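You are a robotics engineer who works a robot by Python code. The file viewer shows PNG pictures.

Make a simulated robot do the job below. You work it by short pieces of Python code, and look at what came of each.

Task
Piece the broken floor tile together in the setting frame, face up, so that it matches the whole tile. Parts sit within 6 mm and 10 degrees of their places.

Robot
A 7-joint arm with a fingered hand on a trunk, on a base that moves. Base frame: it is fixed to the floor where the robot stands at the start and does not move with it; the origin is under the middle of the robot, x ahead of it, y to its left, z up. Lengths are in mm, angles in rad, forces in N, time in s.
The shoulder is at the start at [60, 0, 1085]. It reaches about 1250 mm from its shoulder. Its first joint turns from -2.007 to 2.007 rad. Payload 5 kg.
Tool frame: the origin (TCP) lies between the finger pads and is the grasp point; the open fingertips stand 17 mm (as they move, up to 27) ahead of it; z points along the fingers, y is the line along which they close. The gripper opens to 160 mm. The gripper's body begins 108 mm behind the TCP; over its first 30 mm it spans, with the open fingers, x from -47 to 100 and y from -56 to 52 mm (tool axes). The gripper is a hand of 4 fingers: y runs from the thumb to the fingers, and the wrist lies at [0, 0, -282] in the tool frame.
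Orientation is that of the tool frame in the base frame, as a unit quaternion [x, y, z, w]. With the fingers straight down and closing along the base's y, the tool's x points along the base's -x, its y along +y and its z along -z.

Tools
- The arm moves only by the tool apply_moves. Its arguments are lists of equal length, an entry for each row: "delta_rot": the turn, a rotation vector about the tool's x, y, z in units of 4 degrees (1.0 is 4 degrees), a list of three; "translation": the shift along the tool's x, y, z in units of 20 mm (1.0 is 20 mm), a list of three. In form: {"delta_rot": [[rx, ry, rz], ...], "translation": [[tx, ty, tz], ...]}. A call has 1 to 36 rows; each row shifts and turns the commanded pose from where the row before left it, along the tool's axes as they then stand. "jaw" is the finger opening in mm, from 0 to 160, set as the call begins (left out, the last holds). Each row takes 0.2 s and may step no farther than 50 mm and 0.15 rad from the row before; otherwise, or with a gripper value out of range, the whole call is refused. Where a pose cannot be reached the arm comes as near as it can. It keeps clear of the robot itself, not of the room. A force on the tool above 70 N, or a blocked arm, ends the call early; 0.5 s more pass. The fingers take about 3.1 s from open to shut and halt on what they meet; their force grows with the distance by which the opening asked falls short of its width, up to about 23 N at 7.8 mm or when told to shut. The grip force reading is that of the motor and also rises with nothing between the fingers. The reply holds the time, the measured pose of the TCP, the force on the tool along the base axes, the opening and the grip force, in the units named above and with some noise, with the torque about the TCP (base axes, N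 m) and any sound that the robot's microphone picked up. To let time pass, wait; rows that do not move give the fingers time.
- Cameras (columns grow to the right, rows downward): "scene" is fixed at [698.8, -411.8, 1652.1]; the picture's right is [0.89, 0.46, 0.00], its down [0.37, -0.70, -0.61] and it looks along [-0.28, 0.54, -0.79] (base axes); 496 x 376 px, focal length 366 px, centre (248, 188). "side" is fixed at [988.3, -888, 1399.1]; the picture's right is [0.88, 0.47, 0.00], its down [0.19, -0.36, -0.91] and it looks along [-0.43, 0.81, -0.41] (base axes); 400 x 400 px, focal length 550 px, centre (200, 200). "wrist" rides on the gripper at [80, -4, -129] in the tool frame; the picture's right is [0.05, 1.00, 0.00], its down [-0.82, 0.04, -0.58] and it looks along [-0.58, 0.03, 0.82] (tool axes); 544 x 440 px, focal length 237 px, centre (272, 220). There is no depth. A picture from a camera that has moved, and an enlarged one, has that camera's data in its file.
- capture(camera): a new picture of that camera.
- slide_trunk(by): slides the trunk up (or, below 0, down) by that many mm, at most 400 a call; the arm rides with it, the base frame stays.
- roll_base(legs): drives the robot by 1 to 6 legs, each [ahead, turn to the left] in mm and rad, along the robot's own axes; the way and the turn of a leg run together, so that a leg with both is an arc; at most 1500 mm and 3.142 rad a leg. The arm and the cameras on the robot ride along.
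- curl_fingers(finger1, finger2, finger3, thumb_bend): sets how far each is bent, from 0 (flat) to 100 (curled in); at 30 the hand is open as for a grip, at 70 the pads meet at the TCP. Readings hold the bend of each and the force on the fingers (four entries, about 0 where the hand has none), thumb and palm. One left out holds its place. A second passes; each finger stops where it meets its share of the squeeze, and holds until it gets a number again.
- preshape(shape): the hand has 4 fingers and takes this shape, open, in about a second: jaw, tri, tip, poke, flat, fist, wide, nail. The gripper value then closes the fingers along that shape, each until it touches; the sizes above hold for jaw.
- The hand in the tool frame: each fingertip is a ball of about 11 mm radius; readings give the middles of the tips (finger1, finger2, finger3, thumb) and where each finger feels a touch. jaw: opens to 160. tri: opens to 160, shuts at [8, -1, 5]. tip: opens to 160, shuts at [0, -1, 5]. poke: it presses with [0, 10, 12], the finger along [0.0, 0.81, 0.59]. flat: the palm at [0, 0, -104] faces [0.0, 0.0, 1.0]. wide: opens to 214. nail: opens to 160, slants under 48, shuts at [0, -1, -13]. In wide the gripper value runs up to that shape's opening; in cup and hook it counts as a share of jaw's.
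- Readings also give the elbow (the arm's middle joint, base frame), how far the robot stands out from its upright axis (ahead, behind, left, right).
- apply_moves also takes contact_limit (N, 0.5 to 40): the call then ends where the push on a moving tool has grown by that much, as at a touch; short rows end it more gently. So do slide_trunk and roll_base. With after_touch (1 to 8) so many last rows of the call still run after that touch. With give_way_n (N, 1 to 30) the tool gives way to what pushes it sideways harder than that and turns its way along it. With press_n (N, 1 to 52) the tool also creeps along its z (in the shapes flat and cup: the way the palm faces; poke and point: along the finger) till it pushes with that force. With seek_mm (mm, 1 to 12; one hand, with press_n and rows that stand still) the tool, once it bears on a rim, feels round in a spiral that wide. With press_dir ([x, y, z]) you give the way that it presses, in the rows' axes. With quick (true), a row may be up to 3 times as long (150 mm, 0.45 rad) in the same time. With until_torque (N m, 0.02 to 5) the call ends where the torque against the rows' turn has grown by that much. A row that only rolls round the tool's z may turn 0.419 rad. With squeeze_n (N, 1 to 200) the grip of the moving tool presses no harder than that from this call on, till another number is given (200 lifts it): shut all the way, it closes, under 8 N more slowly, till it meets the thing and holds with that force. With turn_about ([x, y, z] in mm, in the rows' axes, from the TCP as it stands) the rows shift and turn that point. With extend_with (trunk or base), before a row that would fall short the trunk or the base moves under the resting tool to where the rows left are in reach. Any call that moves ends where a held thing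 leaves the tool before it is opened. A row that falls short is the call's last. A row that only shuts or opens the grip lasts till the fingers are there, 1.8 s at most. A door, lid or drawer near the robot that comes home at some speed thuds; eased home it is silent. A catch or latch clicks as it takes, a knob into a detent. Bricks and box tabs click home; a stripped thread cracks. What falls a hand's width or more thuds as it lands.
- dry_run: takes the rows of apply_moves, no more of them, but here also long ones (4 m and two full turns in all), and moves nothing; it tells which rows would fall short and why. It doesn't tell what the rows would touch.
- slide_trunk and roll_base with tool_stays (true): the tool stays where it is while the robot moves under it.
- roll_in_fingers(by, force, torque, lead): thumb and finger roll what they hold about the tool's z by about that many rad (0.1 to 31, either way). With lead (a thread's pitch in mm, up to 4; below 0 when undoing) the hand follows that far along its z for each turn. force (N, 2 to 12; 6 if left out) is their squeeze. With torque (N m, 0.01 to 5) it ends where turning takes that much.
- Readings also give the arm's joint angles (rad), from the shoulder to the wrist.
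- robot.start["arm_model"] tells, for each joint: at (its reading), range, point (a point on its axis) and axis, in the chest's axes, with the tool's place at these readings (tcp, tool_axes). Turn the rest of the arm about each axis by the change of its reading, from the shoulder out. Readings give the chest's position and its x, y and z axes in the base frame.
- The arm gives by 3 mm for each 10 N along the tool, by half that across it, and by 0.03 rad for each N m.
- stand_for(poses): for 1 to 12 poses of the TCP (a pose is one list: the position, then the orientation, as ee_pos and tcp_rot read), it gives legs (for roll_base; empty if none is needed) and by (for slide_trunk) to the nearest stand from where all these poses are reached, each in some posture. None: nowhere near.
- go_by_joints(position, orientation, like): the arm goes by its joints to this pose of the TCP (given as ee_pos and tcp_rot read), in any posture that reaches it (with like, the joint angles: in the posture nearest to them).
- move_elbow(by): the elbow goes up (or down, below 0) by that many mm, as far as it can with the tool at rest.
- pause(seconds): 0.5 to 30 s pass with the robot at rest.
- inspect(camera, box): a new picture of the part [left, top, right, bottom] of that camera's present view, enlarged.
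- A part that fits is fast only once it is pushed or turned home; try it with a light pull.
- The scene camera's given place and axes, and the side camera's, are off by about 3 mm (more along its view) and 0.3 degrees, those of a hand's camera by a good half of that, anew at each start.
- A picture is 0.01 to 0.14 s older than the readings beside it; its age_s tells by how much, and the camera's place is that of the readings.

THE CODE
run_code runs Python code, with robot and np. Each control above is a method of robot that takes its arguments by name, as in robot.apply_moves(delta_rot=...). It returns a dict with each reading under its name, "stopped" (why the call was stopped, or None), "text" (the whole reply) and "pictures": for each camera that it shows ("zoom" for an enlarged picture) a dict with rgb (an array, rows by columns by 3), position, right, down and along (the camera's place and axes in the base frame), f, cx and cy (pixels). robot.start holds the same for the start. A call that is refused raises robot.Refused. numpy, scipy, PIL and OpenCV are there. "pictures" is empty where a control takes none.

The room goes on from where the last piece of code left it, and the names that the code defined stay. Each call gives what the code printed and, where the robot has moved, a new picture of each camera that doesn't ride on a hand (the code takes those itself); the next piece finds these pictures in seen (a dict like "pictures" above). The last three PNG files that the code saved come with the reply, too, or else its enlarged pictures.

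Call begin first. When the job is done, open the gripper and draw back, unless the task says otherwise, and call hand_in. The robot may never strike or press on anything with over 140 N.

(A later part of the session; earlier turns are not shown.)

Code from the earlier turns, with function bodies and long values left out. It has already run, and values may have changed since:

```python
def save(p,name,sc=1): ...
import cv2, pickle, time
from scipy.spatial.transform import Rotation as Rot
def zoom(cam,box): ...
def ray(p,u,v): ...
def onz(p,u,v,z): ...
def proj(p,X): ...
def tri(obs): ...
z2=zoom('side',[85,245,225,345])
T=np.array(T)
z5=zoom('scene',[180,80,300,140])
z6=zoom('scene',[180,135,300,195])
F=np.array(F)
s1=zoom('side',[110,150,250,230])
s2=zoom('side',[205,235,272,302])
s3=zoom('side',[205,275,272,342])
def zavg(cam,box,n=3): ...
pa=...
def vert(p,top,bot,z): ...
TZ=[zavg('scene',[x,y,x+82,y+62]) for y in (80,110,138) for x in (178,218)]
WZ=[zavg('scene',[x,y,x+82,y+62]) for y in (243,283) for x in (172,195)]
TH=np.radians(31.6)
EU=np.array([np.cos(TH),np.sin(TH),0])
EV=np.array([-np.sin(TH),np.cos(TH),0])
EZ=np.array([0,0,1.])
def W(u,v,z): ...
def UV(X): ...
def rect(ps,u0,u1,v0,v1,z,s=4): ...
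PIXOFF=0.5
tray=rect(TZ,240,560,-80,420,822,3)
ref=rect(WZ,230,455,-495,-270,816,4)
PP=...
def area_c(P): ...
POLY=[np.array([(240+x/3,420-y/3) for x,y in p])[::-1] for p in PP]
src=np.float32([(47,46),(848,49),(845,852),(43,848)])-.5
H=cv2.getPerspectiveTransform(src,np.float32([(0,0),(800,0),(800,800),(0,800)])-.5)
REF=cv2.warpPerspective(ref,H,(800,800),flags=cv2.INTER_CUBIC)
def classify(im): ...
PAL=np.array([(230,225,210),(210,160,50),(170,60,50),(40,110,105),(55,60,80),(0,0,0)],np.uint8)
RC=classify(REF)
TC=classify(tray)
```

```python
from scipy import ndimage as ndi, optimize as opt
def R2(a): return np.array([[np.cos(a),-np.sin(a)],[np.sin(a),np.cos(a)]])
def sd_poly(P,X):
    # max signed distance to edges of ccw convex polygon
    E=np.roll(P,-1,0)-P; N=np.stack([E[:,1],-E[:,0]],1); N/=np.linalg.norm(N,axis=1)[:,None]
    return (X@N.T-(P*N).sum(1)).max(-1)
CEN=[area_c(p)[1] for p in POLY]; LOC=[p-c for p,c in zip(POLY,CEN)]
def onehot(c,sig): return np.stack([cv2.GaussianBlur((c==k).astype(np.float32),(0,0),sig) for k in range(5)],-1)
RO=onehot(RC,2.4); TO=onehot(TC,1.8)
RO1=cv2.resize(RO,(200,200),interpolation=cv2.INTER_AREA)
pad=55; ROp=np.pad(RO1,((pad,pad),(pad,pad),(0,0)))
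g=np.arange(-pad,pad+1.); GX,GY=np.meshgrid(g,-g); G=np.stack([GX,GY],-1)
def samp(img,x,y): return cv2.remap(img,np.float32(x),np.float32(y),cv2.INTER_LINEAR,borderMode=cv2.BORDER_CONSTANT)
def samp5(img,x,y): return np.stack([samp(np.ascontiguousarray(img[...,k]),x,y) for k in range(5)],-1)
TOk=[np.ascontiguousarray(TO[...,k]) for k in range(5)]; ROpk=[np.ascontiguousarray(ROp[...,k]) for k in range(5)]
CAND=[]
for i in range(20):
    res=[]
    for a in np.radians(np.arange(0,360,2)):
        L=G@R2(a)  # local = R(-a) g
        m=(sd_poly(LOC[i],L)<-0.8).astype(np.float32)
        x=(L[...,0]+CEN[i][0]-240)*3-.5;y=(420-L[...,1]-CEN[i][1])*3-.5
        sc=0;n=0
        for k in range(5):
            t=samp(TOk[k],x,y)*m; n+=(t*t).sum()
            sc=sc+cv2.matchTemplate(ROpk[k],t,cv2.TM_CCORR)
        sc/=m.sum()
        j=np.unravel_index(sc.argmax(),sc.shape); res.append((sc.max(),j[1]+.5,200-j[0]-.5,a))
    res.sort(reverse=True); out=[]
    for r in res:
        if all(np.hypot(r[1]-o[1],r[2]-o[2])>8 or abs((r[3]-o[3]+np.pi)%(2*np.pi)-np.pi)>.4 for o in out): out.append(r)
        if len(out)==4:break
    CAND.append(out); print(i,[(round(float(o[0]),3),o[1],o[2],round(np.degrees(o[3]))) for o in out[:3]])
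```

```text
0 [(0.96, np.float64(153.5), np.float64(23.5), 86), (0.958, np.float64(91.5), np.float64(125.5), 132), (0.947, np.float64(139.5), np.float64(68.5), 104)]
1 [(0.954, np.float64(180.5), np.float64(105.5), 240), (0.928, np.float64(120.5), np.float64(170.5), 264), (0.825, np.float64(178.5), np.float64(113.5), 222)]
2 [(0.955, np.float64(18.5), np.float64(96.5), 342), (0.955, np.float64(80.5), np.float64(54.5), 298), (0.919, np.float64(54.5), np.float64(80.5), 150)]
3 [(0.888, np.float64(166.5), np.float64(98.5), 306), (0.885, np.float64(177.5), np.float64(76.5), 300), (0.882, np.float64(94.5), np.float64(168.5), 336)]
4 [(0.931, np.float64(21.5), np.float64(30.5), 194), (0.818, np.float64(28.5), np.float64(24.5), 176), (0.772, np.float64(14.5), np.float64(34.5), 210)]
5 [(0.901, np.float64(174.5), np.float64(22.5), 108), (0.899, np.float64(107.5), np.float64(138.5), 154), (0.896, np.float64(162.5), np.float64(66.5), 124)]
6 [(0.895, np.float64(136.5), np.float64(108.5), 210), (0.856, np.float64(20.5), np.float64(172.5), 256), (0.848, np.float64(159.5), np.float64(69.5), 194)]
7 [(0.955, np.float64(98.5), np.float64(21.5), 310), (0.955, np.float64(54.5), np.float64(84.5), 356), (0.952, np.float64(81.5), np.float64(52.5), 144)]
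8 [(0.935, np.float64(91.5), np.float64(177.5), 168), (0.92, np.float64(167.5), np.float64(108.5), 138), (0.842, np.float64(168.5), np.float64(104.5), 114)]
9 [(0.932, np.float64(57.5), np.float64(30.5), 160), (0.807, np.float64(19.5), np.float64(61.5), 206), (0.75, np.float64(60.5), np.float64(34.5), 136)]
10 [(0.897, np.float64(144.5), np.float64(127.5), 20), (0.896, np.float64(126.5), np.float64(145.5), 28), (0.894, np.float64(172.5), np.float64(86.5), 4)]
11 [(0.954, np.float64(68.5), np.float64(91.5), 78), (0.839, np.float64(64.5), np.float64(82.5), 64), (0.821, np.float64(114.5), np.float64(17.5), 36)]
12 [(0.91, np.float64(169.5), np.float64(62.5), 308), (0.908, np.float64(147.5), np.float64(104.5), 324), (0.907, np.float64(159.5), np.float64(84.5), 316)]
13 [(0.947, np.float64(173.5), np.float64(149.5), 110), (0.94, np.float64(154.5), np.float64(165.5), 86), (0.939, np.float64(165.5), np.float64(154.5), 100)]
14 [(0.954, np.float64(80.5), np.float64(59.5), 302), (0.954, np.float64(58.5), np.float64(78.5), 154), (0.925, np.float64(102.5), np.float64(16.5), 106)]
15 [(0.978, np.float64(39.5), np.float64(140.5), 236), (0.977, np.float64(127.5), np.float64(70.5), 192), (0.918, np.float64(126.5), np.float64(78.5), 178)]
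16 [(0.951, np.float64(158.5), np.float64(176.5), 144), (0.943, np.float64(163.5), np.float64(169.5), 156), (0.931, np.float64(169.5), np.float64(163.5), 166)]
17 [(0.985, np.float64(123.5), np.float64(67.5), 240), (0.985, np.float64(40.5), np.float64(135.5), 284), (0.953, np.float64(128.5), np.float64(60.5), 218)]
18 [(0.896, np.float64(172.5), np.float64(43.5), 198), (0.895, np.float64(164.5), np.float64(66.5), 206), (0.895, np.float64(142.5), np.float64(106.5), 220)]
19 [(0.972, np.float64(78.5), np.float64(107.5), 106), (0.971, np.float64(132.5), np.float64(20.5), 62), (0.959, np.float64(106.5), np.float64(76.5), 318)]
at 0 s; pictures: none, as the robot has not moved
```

```python
ROk=[np.ascontiguousarray(RO[...,k]) for k in range(5)]
PTS=[];VAL=[]
g2=np.arange(-55,55,.7); G2=np.stack(np.meshgrid(g2,g2),-1).reshape(-1,2)
for i in range(20):
    L=G2[sd_poly(LOC[i],G2)<-1.0]; PTS.append(L)
    x=(L[:,0]+CEN[i][0]-240)*3-.5;y=(420-L[:,1]-CEN[i][1])*3-.5
    VAL.append(np.stack([ndi.map_coordinates(TOk[k],[y,x],order=1) for k in range(5)],-1))
def resid(q,i):
    X=PTS[i]@R2(q[2]).T+q[:2]; x=X[:,0]*4-.5;y=(200-X[:,1])*4-.5
    v=np.stack([ndi.map_coordinates(ROk[k],[y,x],order=1,mode='nearest') for k in range(5)],-1)
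    V=LOC[i]@R2(q[2]).T+q[:2]
    out=np.concatenate([np.maximum(-V-0.5,0).ravel(),np.maximum(V-200.5,0).ravel()])
    return np.concatenate([(v-VAL[i]).ravel()/np.sqrt(len(X)),out*.05])
t0=time.time()
C2=[]
for i in range(20):
    res=[]
    for a in np.radians(np.arange(0,360,2)):
        L=G@R2(a); m=(sd_poly(LOC[i],L)<-0.8).astype(np.float32)
        x=(L[...,0]+CEN[i][0]-240)*3-.5;y=(420-L[...,1]-CEN[i][1])*3-.5
        sc=sum(cv2.matchTemplate(ROpk[k],samp(TOk[k],x,y)*m,cv2.TM_CCORR) for k in range(5))/m.sum()
        j=np.unravel_index(sc.argmax(),sc.shape); res.append((sc.max(),j[1]+.5,200-j[0]-.5,a))
    res.sort(reverse=True); out=[]
    for r in res:
        if r[0]<res[0][0]-.05: break
        if all(np.hypot(r[1]-o[1],r[2]-o[2])>4 or abs((r[3]-o[3]+np.pi)%(2*np.pi)-np.pi)>.2 for o in out): out.append(r)
    cs=[]
    for o in out[:30]:
        s=opt.least_squares(resid,np.array(o[1:]),args=(i,),x_scale=[1,1,.03],diff_step=None,max_nfev=15)
        cs.append((2*s.cost,s.x))
    cs.sort(key=lambda c:c[0]); cc=[]
    for c in cs:
        if all(np.linalg.norm(c[1][:2]-o[1][:2])>2 for o in cc): cc.append(c)
    C2.append(cc); print(i,len(cc),[(round(c[0]*1000,1),*c[1][:2].round(0).tolist()) for c in cc[:6]])
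print(time.time()-t0)
```

```text
0 13 [(np.float64(0.8), 154.0, 23.0), (np.float64(1.1), 93.0, 125.0), (np.float64(33.5), 140.0, 67.0), (np.float64(33.6), 142.0, 64.0), (np.float64(33.6), 144.0, 60.0), (np.float64(33.6), 137.0, 73.0)]
1 2 [(np.float64(1.6), 181.0, 105.0), (np.float64(43.1), 124.0, 168.0)]
2 3 [(np.float64(0.5), 19.0, 96.0), (np.float64(0.9), 81.0, 55.0), (np.float64(73.6), 55.0, 80.0)]
3 6 [(np.float64(6.5), 116.0, 155.0), (np.float64(7.3), 135.0, 138.0), (np.float64(7.5), 166.0, 99.0), (np.float64(8.7), 178.0, 76.0), (np.float64(10.1), 95.0, 169.0), (np.float64(14.0), 152.0, 120.0)]
4 1 [(np.float64(2.8), 22.0, 30.0)]
5 11 [(np.float64(4.7), 174.0, 22.0), (np.float64(5.1), 108.0, 139.0), (np.float64(23.5), 153.0, 87.0), (np.float64(23.7), 163.0, 66.0), (np.float64(23.7), 170.0, 45.0), (np.float64(24.8), 89.0, 152.0)]
6 4 [(np.float64(2.3), 136.0, 108.0), (np.float64(68.2), 20.0, 173.0), (np.float64(114.3), 160.0, 70.0), (np.float64(114.5), 149.0, 90.0)]
7 4 [(np.float64(1.2), 99.0, 22.0), (np.float64(1.5), 54.0, 85.0), (np.float64(5.6), 81.0, 52.0), (np.float64(159.5), 22.0, 98.0)]
8 2 [(np.float64(1.5), 91.0, 178.0), (np.float64(130.6), 166.0, 111.0)]
9 1 [(np.float64(4.8), 58.0, 30.0)]
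10 8 [(np.float64(0.7), 160.0, 108.0), (np.float64(1.0), 145.0, 128.0), (np.float64(1.2), 173.0, 86.0), (np.float64(1.2), 107.0, 161.0), (np.float64(1.3), 127.0, 145.0), (np.float64(1.6), 85.0, 173.0)]
11 1 [(np.float64(2.8), 68.0, 91.0)]
12 8 [(np.float64(1.7), 170.0, 63.0), (np.float64(1.8), 148.0, 104.0), (np.float64(2.1), 160.0, 84.0), (np.float64(2.9), 133.0, 123.0), (np.float64(4.2), 96.0, 153.0), (np.float64(4.9), 75.0, 164.0)]
13 6 [(np.float64(1.1), 174.0, 149.0), (np.float64(14.8), 158.0, 162.0), (np.float64(16.2), 163.0, 157.0), (np.float64(26.5), 148.0, 176.0), (np.float64(26.5), 149.0, 174.0), (np.float64(26.5), 152.0, 170.0)]
14 3 [(np.float64(0.6), 81.0, 60.0), (np.float64(6.2), 58.0, 79.0), (np.float64(31.8), 99.0, 15.0)]
15 2 [(np.float64(0.7), 39.0, 140.0), (np.float64(1.1), 127.0, 71.0)]
16 2 [(np.float64(2.3), 156.0, 183.0), (np.float64(2.5), 158.0, 179.0)]
17 2 [(np.float64(0.0), 124.0, 67.0), (np.float64(0.1), 40.0, 135.0)]
18 10 [(np.float64(1.9), 142.0, 106.0), (np.float64(5.4), 165.0, 66.0), (np.float64(5.6), 155.0, 87.0), (np.float64(5.7), 172.0, 44.0), (np.float64(6.7), 25.0, 176.0), (np.float64(6.9), 110.0, 140.0)]
19 7 [(np.float64(0.5), 132.0, 20.0), (np.float64(0.5), 79.0, 108.0), (np.float64(17.9), 81.0, 109.0), (np.float64(30.0), 111.0, 87.0), (np.float64(31.6), 107.0, 76.0), (np.float64(31.6), 105.0, 74.0)]
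56.647302865982056
at 0 s; pictures: none, as the robot has not moved
```

```python
def placed(i,q): return LOC[i]@R2(q[2]).T+q[:2]
def ovl(A,B):
    a,_=cv2.intersectConvexConvex(np.float32(A),np.float32(B)); return a
items=[(i,k) for i in range(20) for k in range(len(C2[i])) if C2[i][k][0]<0.04]
from scipy.optimize import milp, LinearConstraint, Bounds
n=len(items); PL=[placed(i,C2[i][k][1]) for i,k in items]
rows=[];lo=[];hi=[]
for i in range(20):
    rows.append([1.0*(it[0]==i) for it in items]);lo.append(1);hi.append(1)
for a in range(n):
    for b in range(a):
        if items[a][0]!=items[b][0] and ovl(PL[a],PL[b])>130:
            r=np.zeros(n);r[a]=r[b]=1;rows.append(r);lo.append(0);hi.append(1)
s=milp([C2[i][k][0] for i,k in items],constraints=LinearConstraint(np.array(rows),lo,hi),integrality=np.ones(n),bounds=Bounds(0,1))
print(s.message)
Q=np.array([C2[items[a][0]][items[a][1]][1] for a in range(n) if s.x[a]>.5])
def render(Q,s=4.5):
    n=int(210*s); g=(np.arange(n)+.5)/s-5; X=np.stack(np.meshgrid(g,g[::-1]),-1); im=np.zeros((n,n,3),np.uint8)+20
    for i,q in enumerate(Q):
        L=(X-q[:2])@R2(q[2]); m=sd_poly(LOC[i],L)<0
        v=samp(tray,(L[...,0]+CEN[i][0]-240)*3-.5,(420-L[...,1]-CEN[i][1])*3-.5); im[m]=v[m]
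    for i,q in enumerate(Q): cv2.putText(im,str(i),(int((q[0]+5)*s)-12,int((205-q[1])*s)+8),0,.9,(255,0,255),2)
    cv2.rectangle(im,(int(5*s),int(5*s)),(int(205*s),int(205*s)),(0,255,0),1)
    return im
save(render(Q),'a.png')
for i,q in enumerate(Q): print(i,q[:2].round(1),np.degrees(q[2]).round(1))
```

```text
Optimization terminated successfully. (HiGHS Status 7: Optimal)
0 [ 92.5 124.9] 130.9
1 [180.8 104.6] 239.0
2 [18.6 96.3] 342.5
3 [115.8 154.9] 329.1
4 [21.7 30.4] 193.2
5 [174.4  22.2] 109.0
6 [136.1 108.5] 209.5
7 [98.6 21.5] 310.8
8 [ 91.4 177.7] 167.5
9 [57.7 30.1] 160.3
10 [ 61.2 182.8] 50.2
11 [68.2 90.8] 78.5
12 [169.5  62.6] 308.2
13 [173.9 149.1] 111.1
14 [81.1 59.6] 301.7
15 [ 39.5 140. ] 236.5
16 [155.7 182.7] 135.7
17 [124.   67.2] 240.1
18 [ 25.  175.9] 265.6
19 [132.1  20.3] 62.1
at 0 s; pictures: a.png
```

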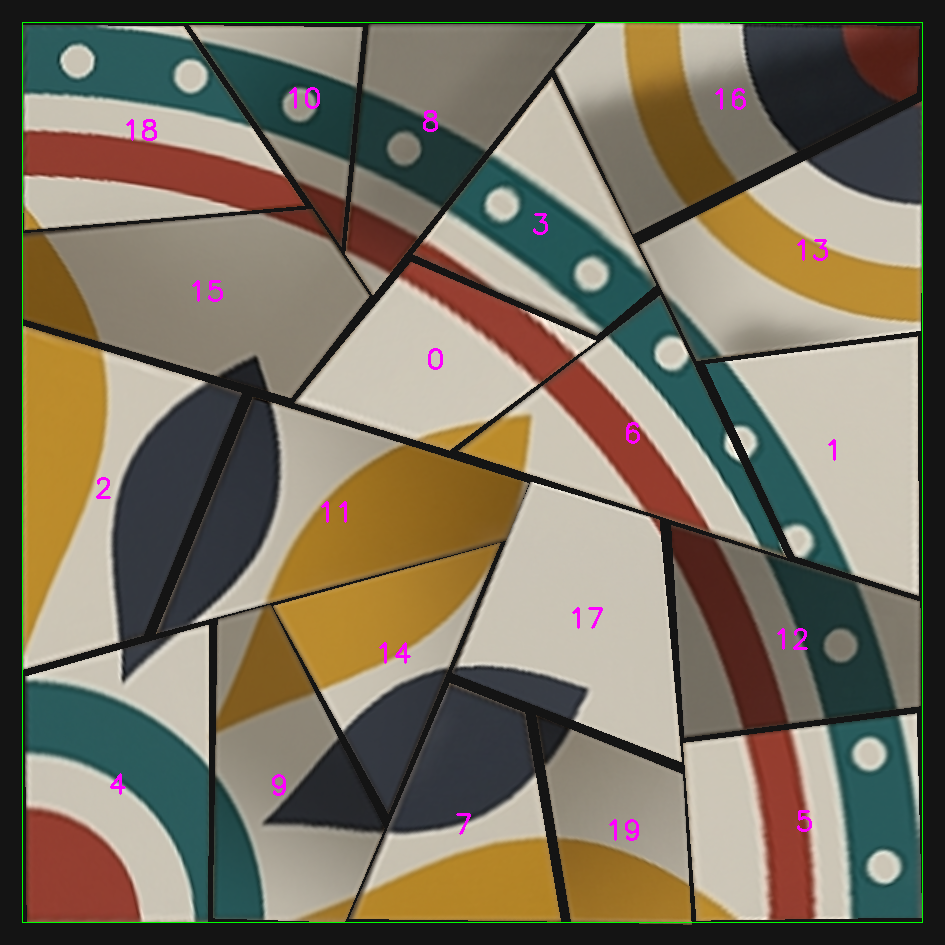

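```python
pickle.dump(dict(POLY=POLY,Q=Q,tray=tray,REF=REF),open('sol.pkl','wb'))
sc=robot.capture(camera='scene')['pictures']['scene']; sd=robot.capture(camera='side')['pictures']['side']
save(sc,'a.png',2.5); save(sd,'b.png',2.5)
def show(X): return np.r_[UV(X),X[2]].round(0)
print('cams',show(sc['position']),show(sd['position']))
print('wall',show(onz(sc,375,182,802)),show(onz(sc,440,376,802)),'front edge',show(onz(sc,167,376,802)))
for a,b in [((303,160),(263,181)),((383,153),(346,179)),((289,64),(241,129)),((347,62),(305,128))]:
    X,e=tri([(sc,*a),(sd,*b)]);print('box',show(X),e)
for z in (1250,1300,1350,1400): print(z,show(onz(sc,398,175,z)),show(onz(sc,325,0,z)),show(onz(sc,496,168,z)))
```

```text
cams [ 379. -717. 1652.] [  376. -1274.  1399.]
wall [803. -72. 802.] [ 793. -593.  802.] front edge [ 221. -551.  802.]
box [588. -62. 906.] [array([ 3.9, -0.3]), array([-4.4,  0.5])]
box [805. -49. 902.] [array([ 0.1, -0. ]), array([-0.1,  0. ])]
box [602. 387. 903.] [array([ 0., -0.]), array([-0., -0.])]
box [805. 382. 904.] [array([-0.1,  0. ]), array([ 0.1, -0. ])]
1250 [ 616. -402. 1250.] [ 616.  116. 1250.] [ 761. -399. 1250.]
1300 [ 587. -441. 1300.] [ 586.   13. 1300.] [ 714. -439. 1300.]
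1350 [ 557. -480. 1350.] [ 557.  -91. 1350.] [ 666. -478. 1350.]
1400 [ 528. -519. 1400.] [ 527. -194. 1400.] [ 619. -518. 1400.]
at 0 s; pictures: a.png, b.png
```

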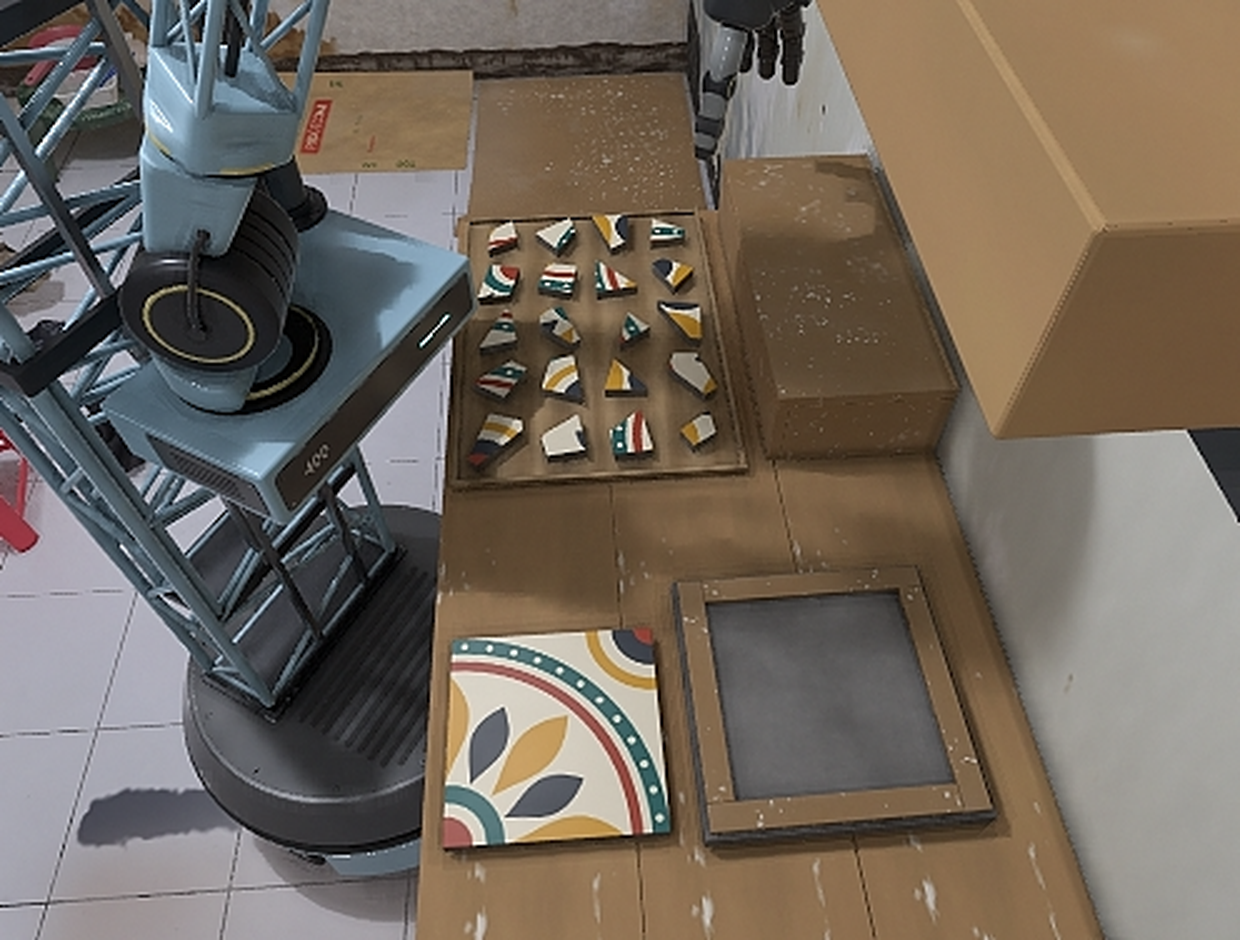

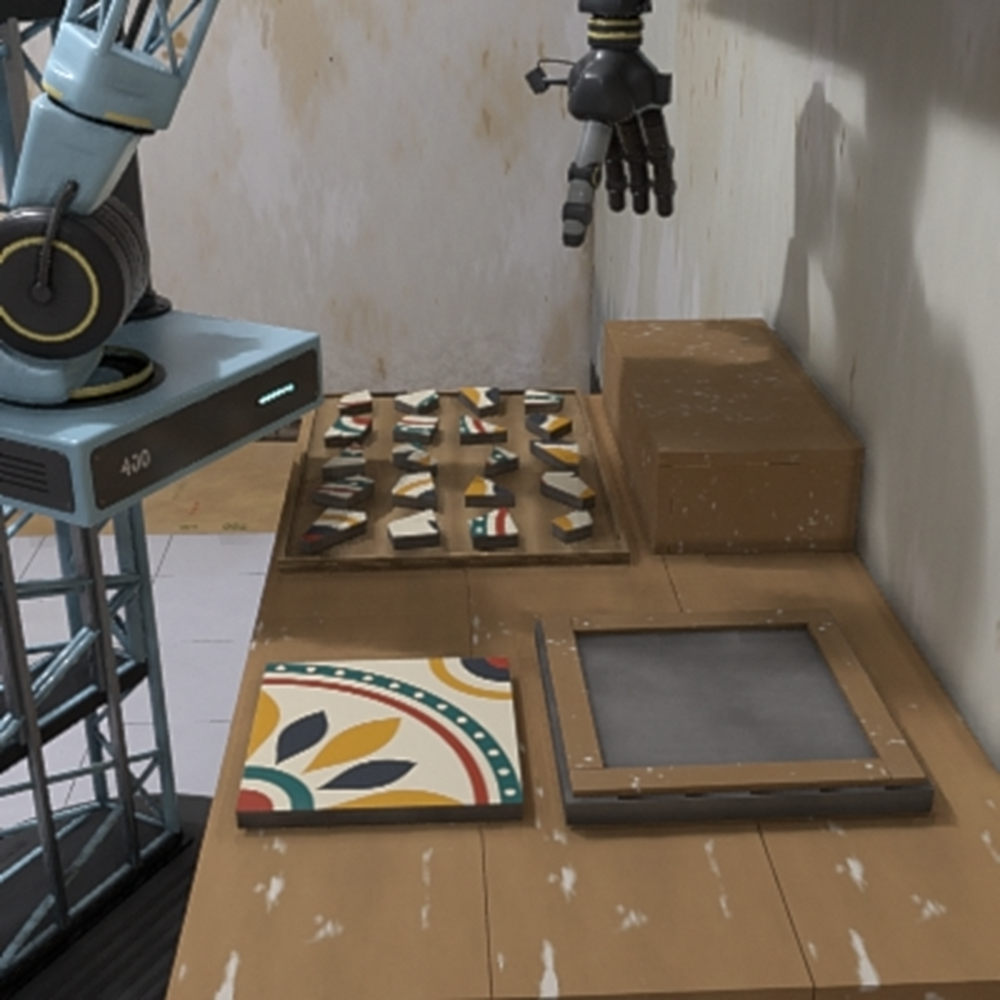

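```python
def Rtool(psi,tx=0,ty=0):
    y=np.cos(psi)*EU+np.sin(psi)*EV; z=-EZ; x=np.cross(y,z)
    return np.stack([x,y,z],1)@Rot.from_rotvec([tx,ty,0]).as_matrix()
class S: pass
st=S(); st.p=np.array(robot.start['ee_pos'],float); st.R=Rot.from_quat(robot.start['tcp_rot']).as_matrix(); st.r=robot.start
def rows_to(p0,R0,p1,R1,step=40,astep=.14,nmin=1):
    rv=Rot.from_matrix(R0.T@R1).as_rotvec(); d=p1-p0
    n=int(max(nmin,np.ceil(np.linalg.norm(d)/step),np.ceil(np.linalg.norm(rv)/astep)))
    dr=[];tr=[];R=R0.copy()
    for k in range(n):
        tr.append((R.T@d/n/20).tolist()); dr.append((np.degrees(rv/n)/4).tolist()); R=R@Rot.from_rotvec(rv/n).as_matrix()
    return dr,tr
def brief(r):
    p=np.array(r['ee_pos']); R=Rot.from_quat(r['tcp_rot']).as_matrix()
    psi=np.degrees(np.arctan2(R[:,1]@EV,R[:,1]@EU))
    return f"uvz {np.r_[UV(p),p[2]].round(1)} psi {psi:.1f} tilt {np.degrees(np.arccos(min(1,-R[2,2]))):.1f} F {r['force']} open {r['opening']} gf {r['gripper_force']} stop {r['stopped']}"
for (u,v,z,ps) in [(450,-170,950,58),(280,0,830,58),(280,100,830,58),(280,270,830,58),(280,360,830,58),(520,360,830,58),(690,-455,840,58),(690,-270,840,58)]:
    dr,tr=rows_to(st.p,st.R,W(u,v,z),Rtool(np.radians(ps)))
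    r=robot.dry_run(delta_rot=dr,translation=tr); print((u,v,z),r['text'])
```

```text
(450, -170, 950) every row is in reach
fingertips at the last pose, as now bent (base frame): [[444.0, 181.0, 943.0], [474.0, 181.0, 943.0], [504.0, 181.0, 943.0], [473.0, -1.0, 946.0]]
(280, 0, 830) would fall short: row 9, 10, 11, 12 (row 9: joint 4 at its end (1 is at the shoulder); short by 30.0 mm and 0.0 rad; the last pose is in reach with the trunk moved by -250.0 mm; with extend_with the robot looks for a place from which the rows are in reach)
fingertips at the last pose, as now bent (base frame): [[210.0, 236.0, 823.0], [240.0, 236.0, 823.0], [270.0, 236.0, 823.0], [239.0, 54.0, 826.0]]
(280, 100, 830) would fall short: row 9, 10, 11 (row 9: joint 4 at its end (1 is at the shoulder); short by 27.0 mm and 0.0 rad; the last pose is in reach with the trunk moved by -250.0 mm; with extend_with the robot looks for a place from which the rows are in reach)
fingertips at the last pose, as now bent (base frame): [[157.0, 322.0, 823.0], [187.0, 321.0, 823.0], [217.0, 321.0, 823.0], [186.0, 139.0, 826.0]]
(280, 270, 830) every row is in reach
fingertips at the last pose, as now bent (base frame): [[68.0, 466.0, 823.0], [98.0, 466.0, 823.0], [128.0, 466.0, 823.0], [97.0, 284.0, 826.0]]
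(280, 360, 830) every row is in reach
fingertips at the last pose, as now bent (base frame): [[21.0, 543.0, 824.0], [51.0, 543.0, 824.0], [81.0, 543.0, 823.0], [50.0, 361.0, 826.0]]
(520, 360, 830) every row is in reach
fingertips at the last pose, as now bent (base frame): [[225.0, 669.0, 823.0], [255.0, 669.0, 823.0], [285.0, 668.0, 823.0], [254.0, 487.0, 826.0]]
(690, -455, 840) every row is in reach
fingertips at the last pose, as now bent (base frame): [[797.0, 64.0, 834.0], [827.0, 64.0, 834.0], [857.0, 64.0, 833.0], [826.0, -118.0, 836.0]]
(690, -270, 840) every row is in reach
fingertips at the last pose, as now bent (base frame): [[700.0, 221.0, 833.0], [730.0, 221.0, 833.0], [760.0, 221.0, 833.0], [729.0, 39.0, 836.0]]
at 0 s; pictures: scene, side
```

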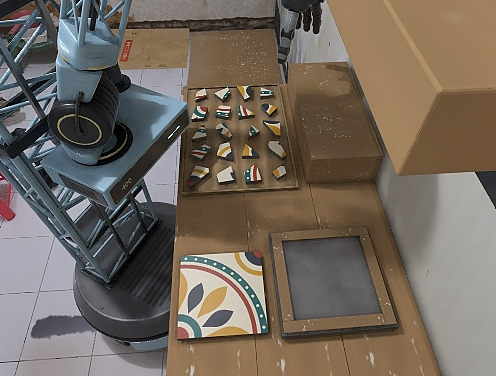

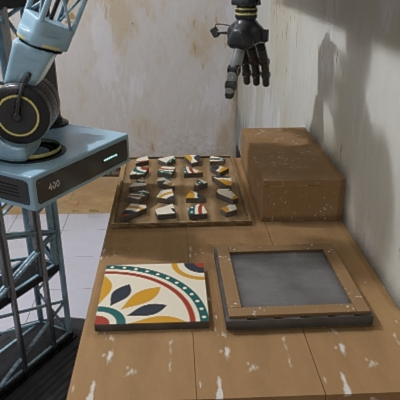

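```python
for z in (0,200,450): print(onz(sc,12,218,z).round(0),onz(sc,8,180,z).round(0))
def go(p1,R1,step=40,astep=.14,nmin=1,hold=0,**kw):
    dr,tr=rows_to(st.p,st.R,np.asarray(p1,float),R1,step,astep,nmin)
    dr+= [[0,0,0]]*hold; tr+=[[0,0,0]]*hold
    for k in range(0,len(dr),36):
        r=robot.apply_moves(delta_rot=dr[k:k+36],translation=tr[k:k+36],**kw); st.r=r
        if r['stopped']: break
    if r['stopped']:
        st.p=np.array(r['ee_pos'],float); st.R=Rot.from_quat(r['tcp_rot']).as_matrix(); print('STOPPED',r['stopped'])
    else: st.p=np.asarray(p1,float).copy(); st.R=R1.copy()
    return r
r=go(W(460,-170,1000),Rtool(np.radians(58.4)))
print(r['text'])
r=go(W(460,-170,950),Rtool(np.radians(0)))
print(brief(r),r['joint angles'])
r=robot.preshape(shape='nail'); print(r['text'])
w=robot.capture(camera='wrist')['pictures']['wrist']; save(w,'a.png',2)
```

```text
[-912.  -52.    0.] [-1143.   121.     0.]
[-717.  -95.  200.] [-920.   57.  200.]
[-473. -150.  450.] [-641.  -24.  450.]
time_s: 2.9
ee_pos: [483.3, 94.2, 1002.9]
tcp_rot: [-0.001, 1.0, 0.001, -0.002]
force: [-0.6, 0.2, 0.3]
wrist_torque: [-0.02, 0.01, 0.02]
opening: 160.0
gripper_force: 0.1
shape: jaw
bend: [30.0, 30.0, 30.0, 30.0]
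finger forces: [0.0, 0.0, 0.0, 0.1, 0.0, 0.1]
fingertips: [[29.9, 90.8, 5.8], [0.5, 90.3, 5.6], [-30.3, 90.5, 6.9], [-0.5, -92.0, 4.0]]
joint angles: [0.103, 0.073, 0.332, 2.29, -0.026, 0.784, -1.326]
elbow: [135.8, 4.8, 1581.2]
joints allow a turn about the tool's z of: [4.363, -1.745]
trunk travel left (down, up): [-440.0, 550.0]
robot x, y, heading: [-0.2, 0.0, -0.0]
stands out: [546.0, 310.0, 350.0, 350.0]
chest position: [-0.4, -0.7, 1085.5]
chest axes: [[1.0, 0.0001, 0.0], [-0.0001, 1.0, -0.0003], [0.0, 0.0003, 1.0]]
uvz [ 460.9 -169.8  952.1] psi -0.2 tilt 0.3 F [0.0, 0.8, 0.0] open 160.0 gf 0.0 stop None [-0.003, 0.152, 0.232, 2.337, -0.051, 0.654, -0.276]
time_s: 5.9
ee_pos: [481.7, 96.9, 952.3]
tcp_rot: [0.488, 0.873, 0.003, -0.001]
force: [0.2, 0.0, 0.1]
wrist_torque: [-0.02, 0.0, 0.03]
opening: 160.0
gripper_force: 0.0
shape: nail
bend: [1.0, 30.0, 1.0, 25.0]
finger forces: [0.0, 0.1, 0.0, 0.1, 0.0, 0.0]
fingertips: [[29.7, 124.3, -14.1], [0.5, 90.3, 5.6], [-31.0, 123.8, -13.5], [0.0, -93.4, 3.8]]
joint angles: [-0.002, 0.152, 0.234, 2.337, -0.049, 0.654, -0.281]
elbow: [177.6, 10.1, 1571.7]
trunk travel left (down, up): [-440.0, 550.0]
robot x, y, heading: [-0.2, 0.0, -0.0]
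stands out: [621.0, 310.0, 350.0, 350.0]
chest position: [-0.3, -0.9, 1085.5]
chest axes: [[1.0, 0.0, -0.0001], [0.0, 1.0, -0.0001], [0.0001, 0.0001, 1.0]]
at 6 s; pictures: scene, side, a.png
```

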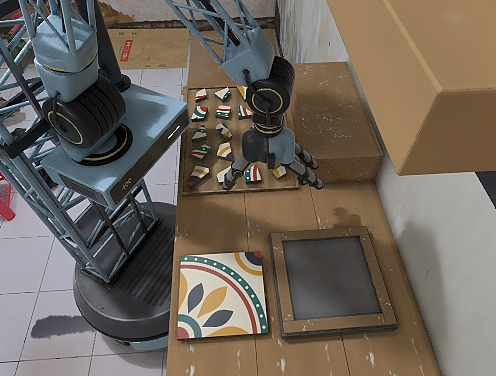

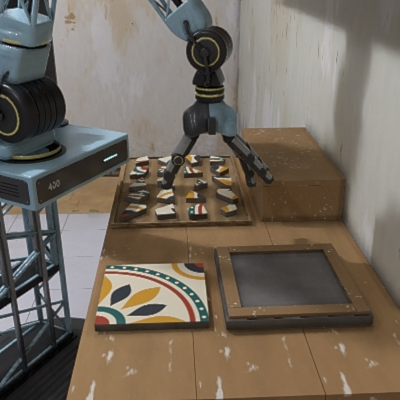

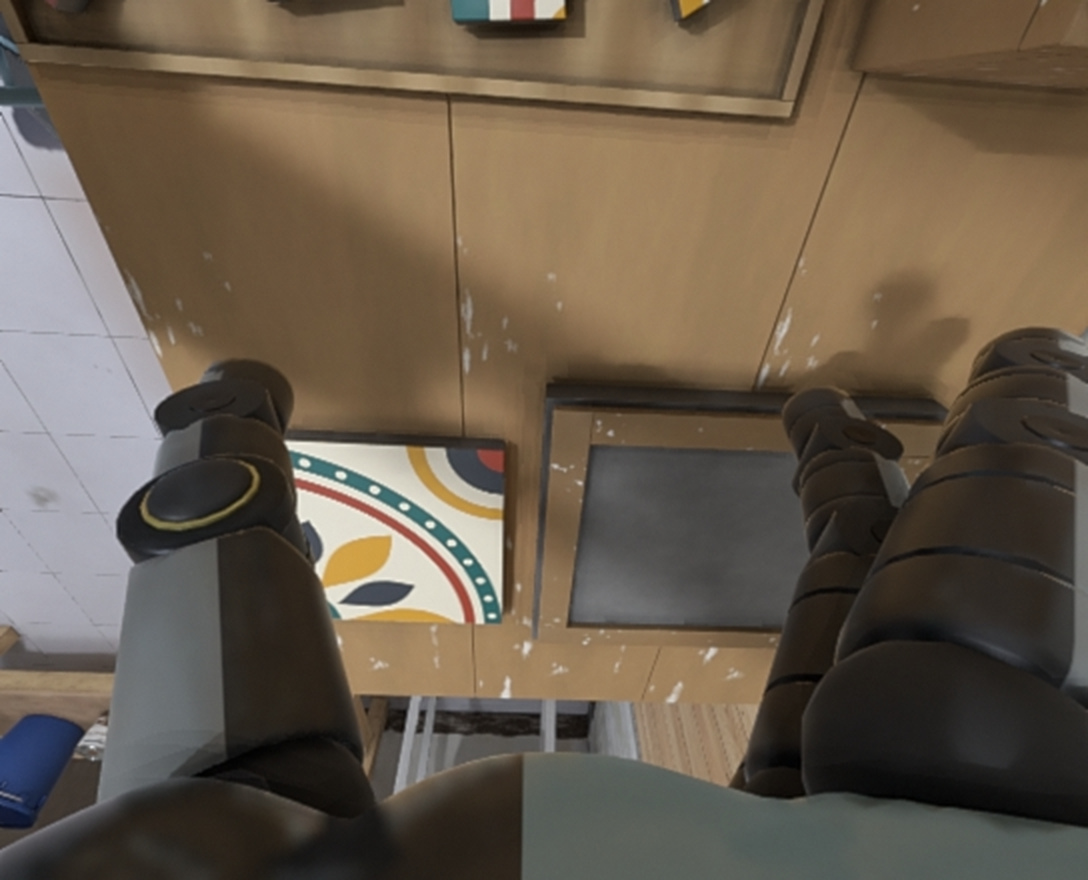

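```python
def jaw(w,n=2,**kw):
    r=robot.apply_moves(delta_rot=[[0,0,0]]*n,translation=[[0,0,0]]*n,jaw=w,**kw); st.r=r; return r
ims=[]
c=proj(sd,st.p+[0,0,10])
for shape in ('nail','tip'):
    robot.preshape(shape=shape); row=[]
    for w in (60,45,30):
        r=jaw(w,4); r=robot.pause(seconds=1.0); print(shape,w,r['opening'],r['fingertips'],r['bend'],brief(r))
        z=zoom('side',[c[0]-33,c[1]-40,c[0]+33,c[1]+26]); row.append(z['rgb'])
    ims.append(np.hstack(row))
save(np.vstack(ims),'a.png')
w=robot.capture(camera='wrist')['pictures']['wrist']; save(w,'b.png',2)
```

```text
nail 60 59.5 [[29.5, 124.9, -15.5], [0.5, 40.1, -2.5], [-31.0, 125.3, -14.6], [-0.3, -41.3, -4.7]] [2.0, 57.0, 2.0, 42.0] uvz [ 461.  -169.8  952.3] psi -0.0 tilt 0.4 F [0.1, 0.1, 0.2] open 59.5 gf 0.1 stop None
nail 45 47.1 [[30.3, 121.9, -13.0], [-0.2, 32.8, -11.6], [-29.5, 121.6, -13.2], [-0.5, -35.9, -14.8]] [2.0, 63.0, 2.0, 47.0] uvz [ 461.  -169.8  952.3] psi -0.0 tilt 0.4 F [-0.5, 0.9, 0.2] open 47.1 gf 0.0 stop None
nail 30 29.6 [[30.2, 123.4, -15.1], [0.2, 25.0, -12.0], [-30.2, 124.2, -15.2], [0.1, -28.0, -13.9]] [2.0, 68.0, 2.0, 52.0] uvz [ 461.  -169.8  952.3] psi -0.0 tilt 0.4 F [-0.1, 0.2, -0.2] open 29.6 gf 0.0 stop None
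tip 60 60.7 [[29.9, 125.3, -14.8], [-0.2, 39.5, 6.3], [-30.2, 124.2, -15.2], [-0.1, -42.4, 4.5]] [0.0, 55.0, 2.0, 55.0] uvz [ 461.  -169.8  952.3] psi -0.0 tilt 0.4 F [0.2, 1.2, -0.4] open 60.7 gf 0.0 stop None
tip 45 45.8 [[29.9, 125.3, -14.8], [0.5, 33.7, 6.5], [-30.2, 124.2, -15.2], [-0.1, -35.2, 4.4]] [1.0, 59.0, 2.0, 58.0] uvz [ 461.  -169.8  952.3] psi -0.0 tilt 0.4 F [0.4, 0.2, 0.1] open 45.8 gf 0.1 stop None
tip 30 30.0 [[30.4, 124.3, -13.9], [0.1, 24.8, 5.7], [-29.5, 125.1, -14.9], [-0.4, -28.9, 3.9]] [1.0, 63.0, 1.0, 62.0] uvz [ 461.  -169.8  952.3] psi -0.0 tilt 0.4 F [0.8, 0.8, 0.8] open 30.0 gf 0.0 stop None
at 27 s; pictures: scene, side, a.png, b.png
```

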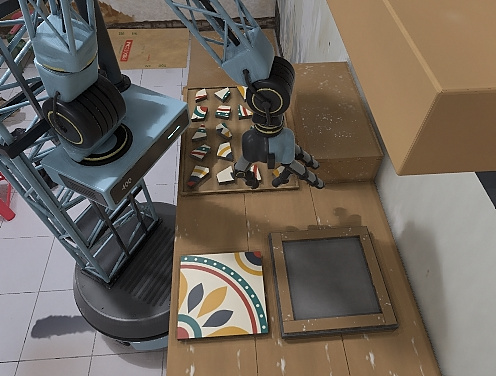

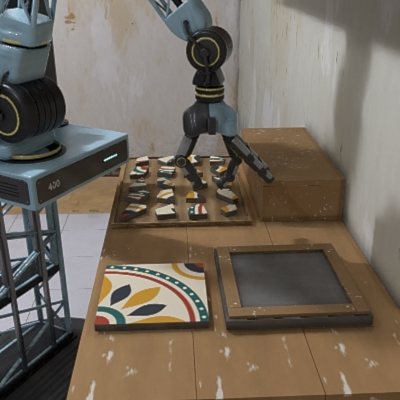

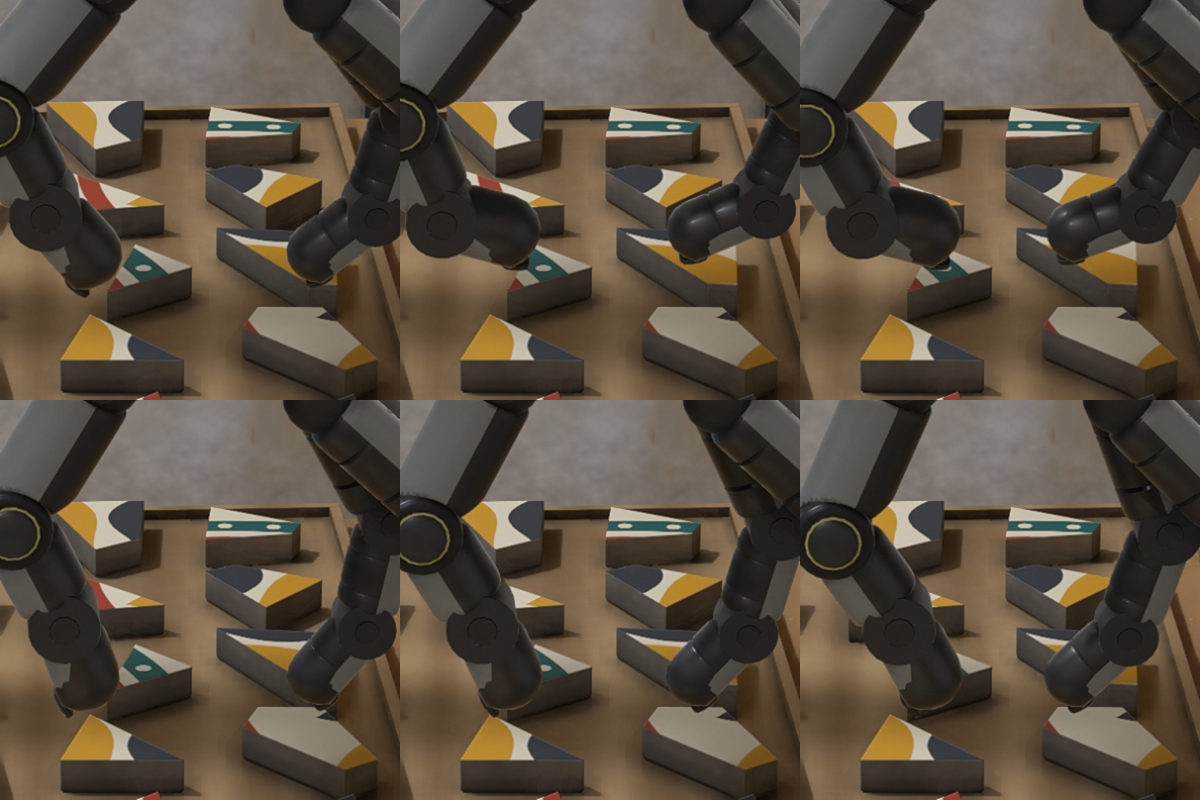

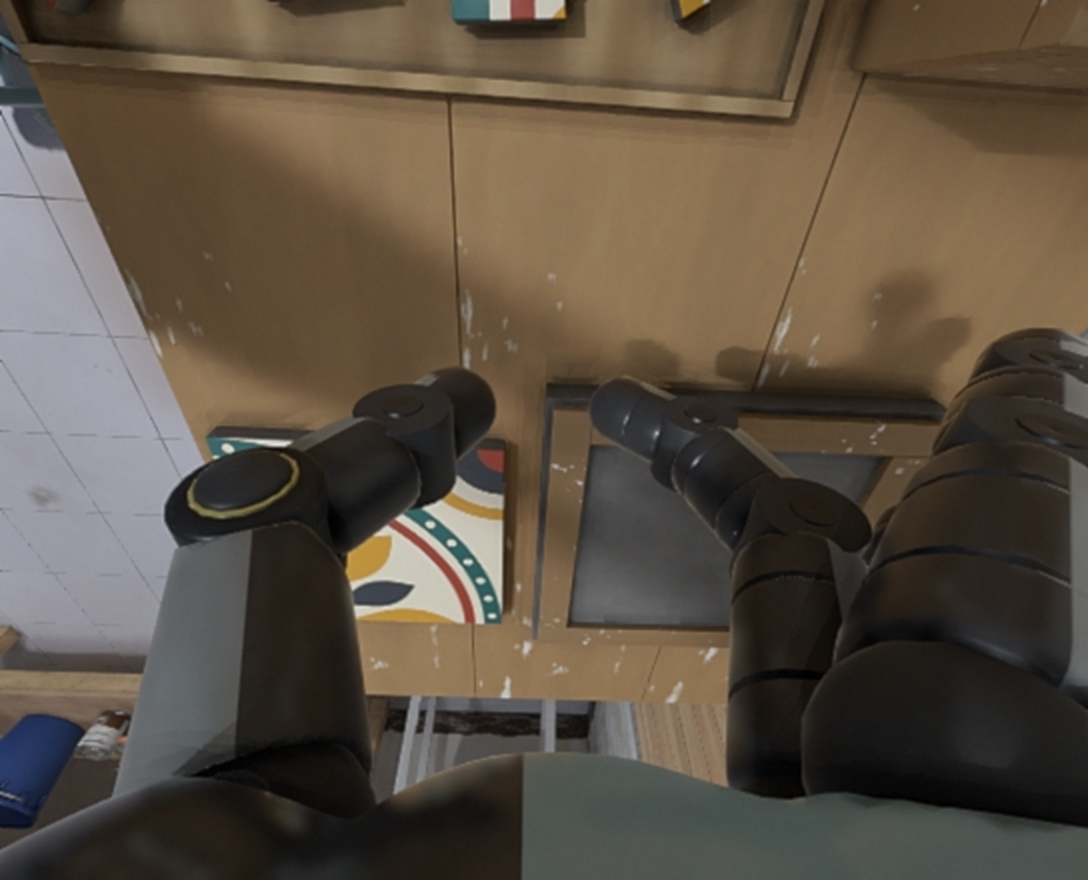

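```python
r=go(W(400,-170,1030),Rtool(np.radians(58)))
r=robot.roll_base(legs=[[0,0.5515],[-90,0]]); print(r['text'])
def sync(r):
    st.p=np.array(r['ee_pos'],float); st.R=Rot.from_quat(r['tcp_rot']).as_matrix(); st.r=r
sync(r); print(brief(r))
```

```text
time_s: 31.9
ee_pos: [253.5, 235.3, 1030.6]
tcp_rot: [-0.271, 0.963, 0.0, -0.001]
force: [-0.1, 0.3, 0.3]
wrist_torque: [0.0, 0.02, 0.05]
opening: 30.0
gripper_force: 0.1
shape: tip
bend: [1.0, 63.0, 1.0, 62.0]
finger forces: [0.0, 0.1, 0.1, 0.1, 0.1, 0.0]
fingertips: [[30.4, 124.3, -13.9], [0.1, 24.8, 5.7], [-29.5, 125.1, -14.9], [-0.4, -28.9, 3.9]]
joint angles: [0.072, -0.086, 0.236, 2.377, 0.028, 0.848, -1.421]
elbow: [-33.0, -7.2, 1584.7]
trunk travel left (down, up): [-440.0, 550.0]
robot x, y, heading: [-76.6, -47.7, 0.557]
stands out: [489.0, 310.0, 350.0, 350.0]
chest position: [-76.4, -48.4, 1084.9]
chest axes: [[0.8489, 0.5285, -0.0003], [-0.5285, 0.8489, -0.0001], [0.0002, 0.0003, 1.0]]
uvz [ 339.2   67.6 1030.6] psi 89.8 tilt 0.1 F [-0.1, 0.3, 0.3] open 30.0 gf 0.1 stop None
at 32 s; pictures: scene, side
```

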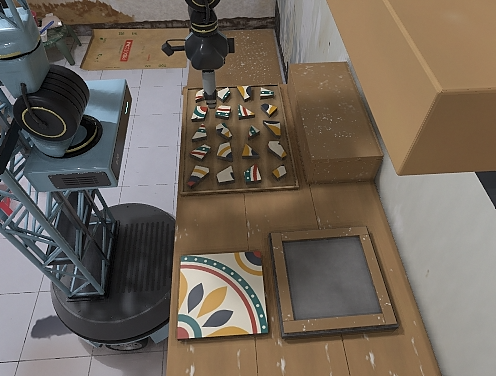

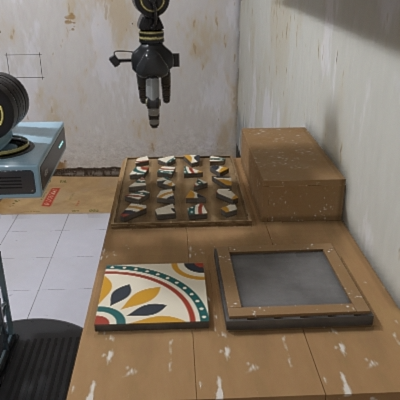

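```python
R=Rtool(np.radians(90),0,-np.radians(60)); print(UV(R[:,2]))
dr,tr=rows_to(st.p,st.R,W(520,-300,1080),R); print(robot.dry_run(delta_rot=dr,translation=tr)['text'])
r=go(W(520,-300,1080),R); print(brief(r),r['elbow'])
w=robot.capture(camera='wrist')['pictures']['wrist']; save(w,'a.png',2); print({k:v for k,v in w.items() if k!='rgb'})
```

```text
[8.66025404e-01 1.17810190e-17]
would fall short: row 8, 9, 10, 11 (row 8: the arm would meet the robot's body; short by 21.0 mm and 0.052 rad; another posture of the arm reaches the last pose; with extend_with the robot looks for a place from which the rows are in reach)
fingertips at the last pose, as now bent (base frame): [[513.0, 108.0, 1062.0], [592.0, 41.0, 1078.0], [537.0, 124.0, 1115.0], [619.0, -5.0, 1079.0]]
uvz [ 462.1 -181.7 1065.6] psi 90.1 tilt 40.6 F [-0.1, 0.4, -0.5] open 30.0 gf 0.1 stop None [-10.4, -80.0, 1582.4]
{'position': array([ 366.1,    6.1, 1110.2]), 'right': array([-0.5597,  0.8279, -0.0342]), 'down': array([0.1836, 0.1641, 0.9691]), 'along': array([ 0.8081,  0.5362, -0.244 ]), 'f': 236.8, 'cx': 272.0, 'cy': 220.0, 'age_s': 0.019}
at 35 s; pictures: scene, side, a.png
```

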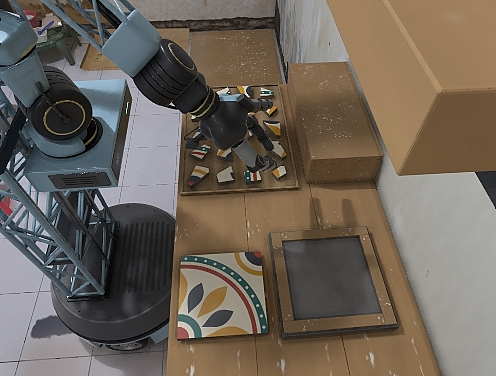

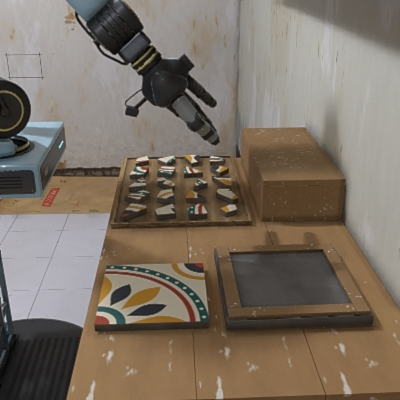

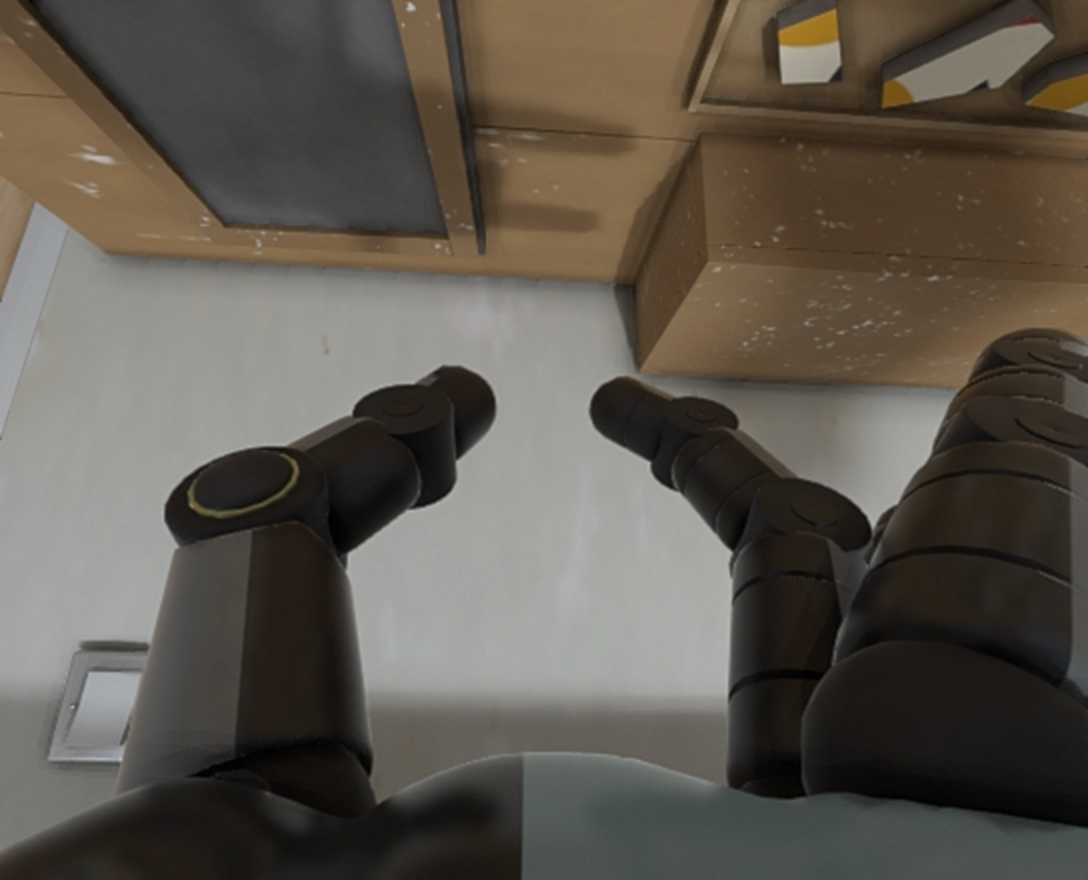

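```python
sync(r)
_go=go
def go(p1,R1,check=True,**kw):
    if check:
        dr,tr=rows_to(st.p,st.R,np.asarray(p1,float),R1)
        t=robot.dry_run(delta_rot=dr[:36],translation=tr[:36])['text']
        if not t.startswith('every row is in reach'): raise RuntimeError(t)
    return _go(p1,R1,**kw)
r=go(W(640,-280,1080),Rtool(np.radians(90),0,-np.radians(65))); print(brief(r),r['elbow'])
w=robot.capture(camera='wrist')['pictures']['wrist']; save(w,'a.png',2)
```

```text
Traceback (most recent call last):
  File "code17", line 10, in <module>
    r=go(W(640,-280,1080),Rtool(np.radians(90),0,-np.radians(65))); print(brief(r),r['elbow'])
  File "code17", line 8, in go
    if not t.startswith('every row is in reach'): raise RuntimeError(t)
                                                  ^^^^^^^^^^^^^^^^^^^^^
RuntimeError: would fall short: row 1, 2, 3, 4, 5, 6 (row 1: the arm would meet the robot's body; short by 34.0 mm and 0.07 rad; another posture of the arm reaches the last pose; with extend_with the robot looks for a place from which the rows are in reach)
fingertips at the last pose, as now bent (base frame): [[605.0, 189.0, 1058.0], [683.0, 121.0, 1077.0], [625.0, 202.0, 1113.0], [709.0, 75.0, 1077.0]]
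at 35 s; pictures: scene, side
```

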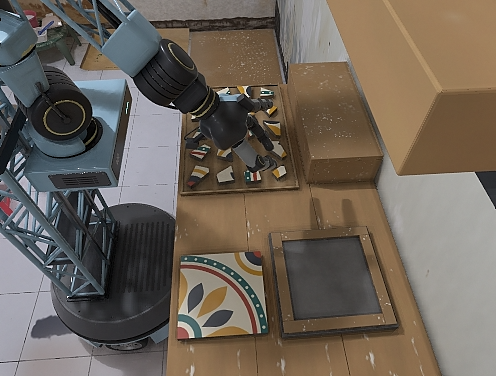

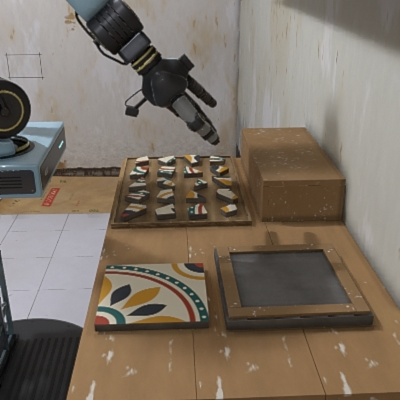

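```python
print(st.r['joint angles'])
for p,R in [(W(460,-170,1000),Rtool(np.radians(90))),(W(560,-180,1065),st.R),(W(560,-280,1000),st.R),(W(460,-180,1000),st.R),(W(600,-360,900),Rtool(np.radians(90)))]:
    dr,tr=rows_to(st.p,st.R,p,R); print(robot.dry_run(delta_rot=dr,translation=tr)['text'][:250])
```

```text
[-0.613, -0.148, -1.084, 2.454, 1.002, 0.227, -3.004]
every row is in reach
fingertips at the last pose, as now bent (base frame): [[390.0, 186.0, 1013.0], [468.0, 117.0, 993.0], [441.0, 218.0, 1014.0], [495.0, 72.0, 995.0]]
would fall short: row 1, 2, 3 (row 1: the arm would meet the robot's body; short by 30.0 mm and 0.0 rad; another posture of the arm reaches the last pose; with extend_with the robot looks for a place from which the rows are in reach)
fingertips at th
would fall short: row 1, 2, 3, 4 (row 1: the arm would meet the robot's body; short by 37.0 mm and 0.0 rad; another posture of the arm reaches the last pose; with extend_with the robot looks for a place from which the rows are in reach)
fingertips at
would fall short: row 1, 2 (row 1: the arm would meet the robot's body; short by 31.0 mm and 0.0 rad; another posture of the arm reaches the last pose; with extend_with the robot looks for a place from which the rows are in reach)
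fingertips at the l
would fall short: row 1, 2, 3, 4, 5, 6 (row 1: the arm would meet the robot's body; short by 34.0 mm and 0.087 rad; another posture of the arm reaches the last pose; with extend_with the robot looks for a place from which the rows are in reach)
finge
at 35 s; pictures: scene, side
```

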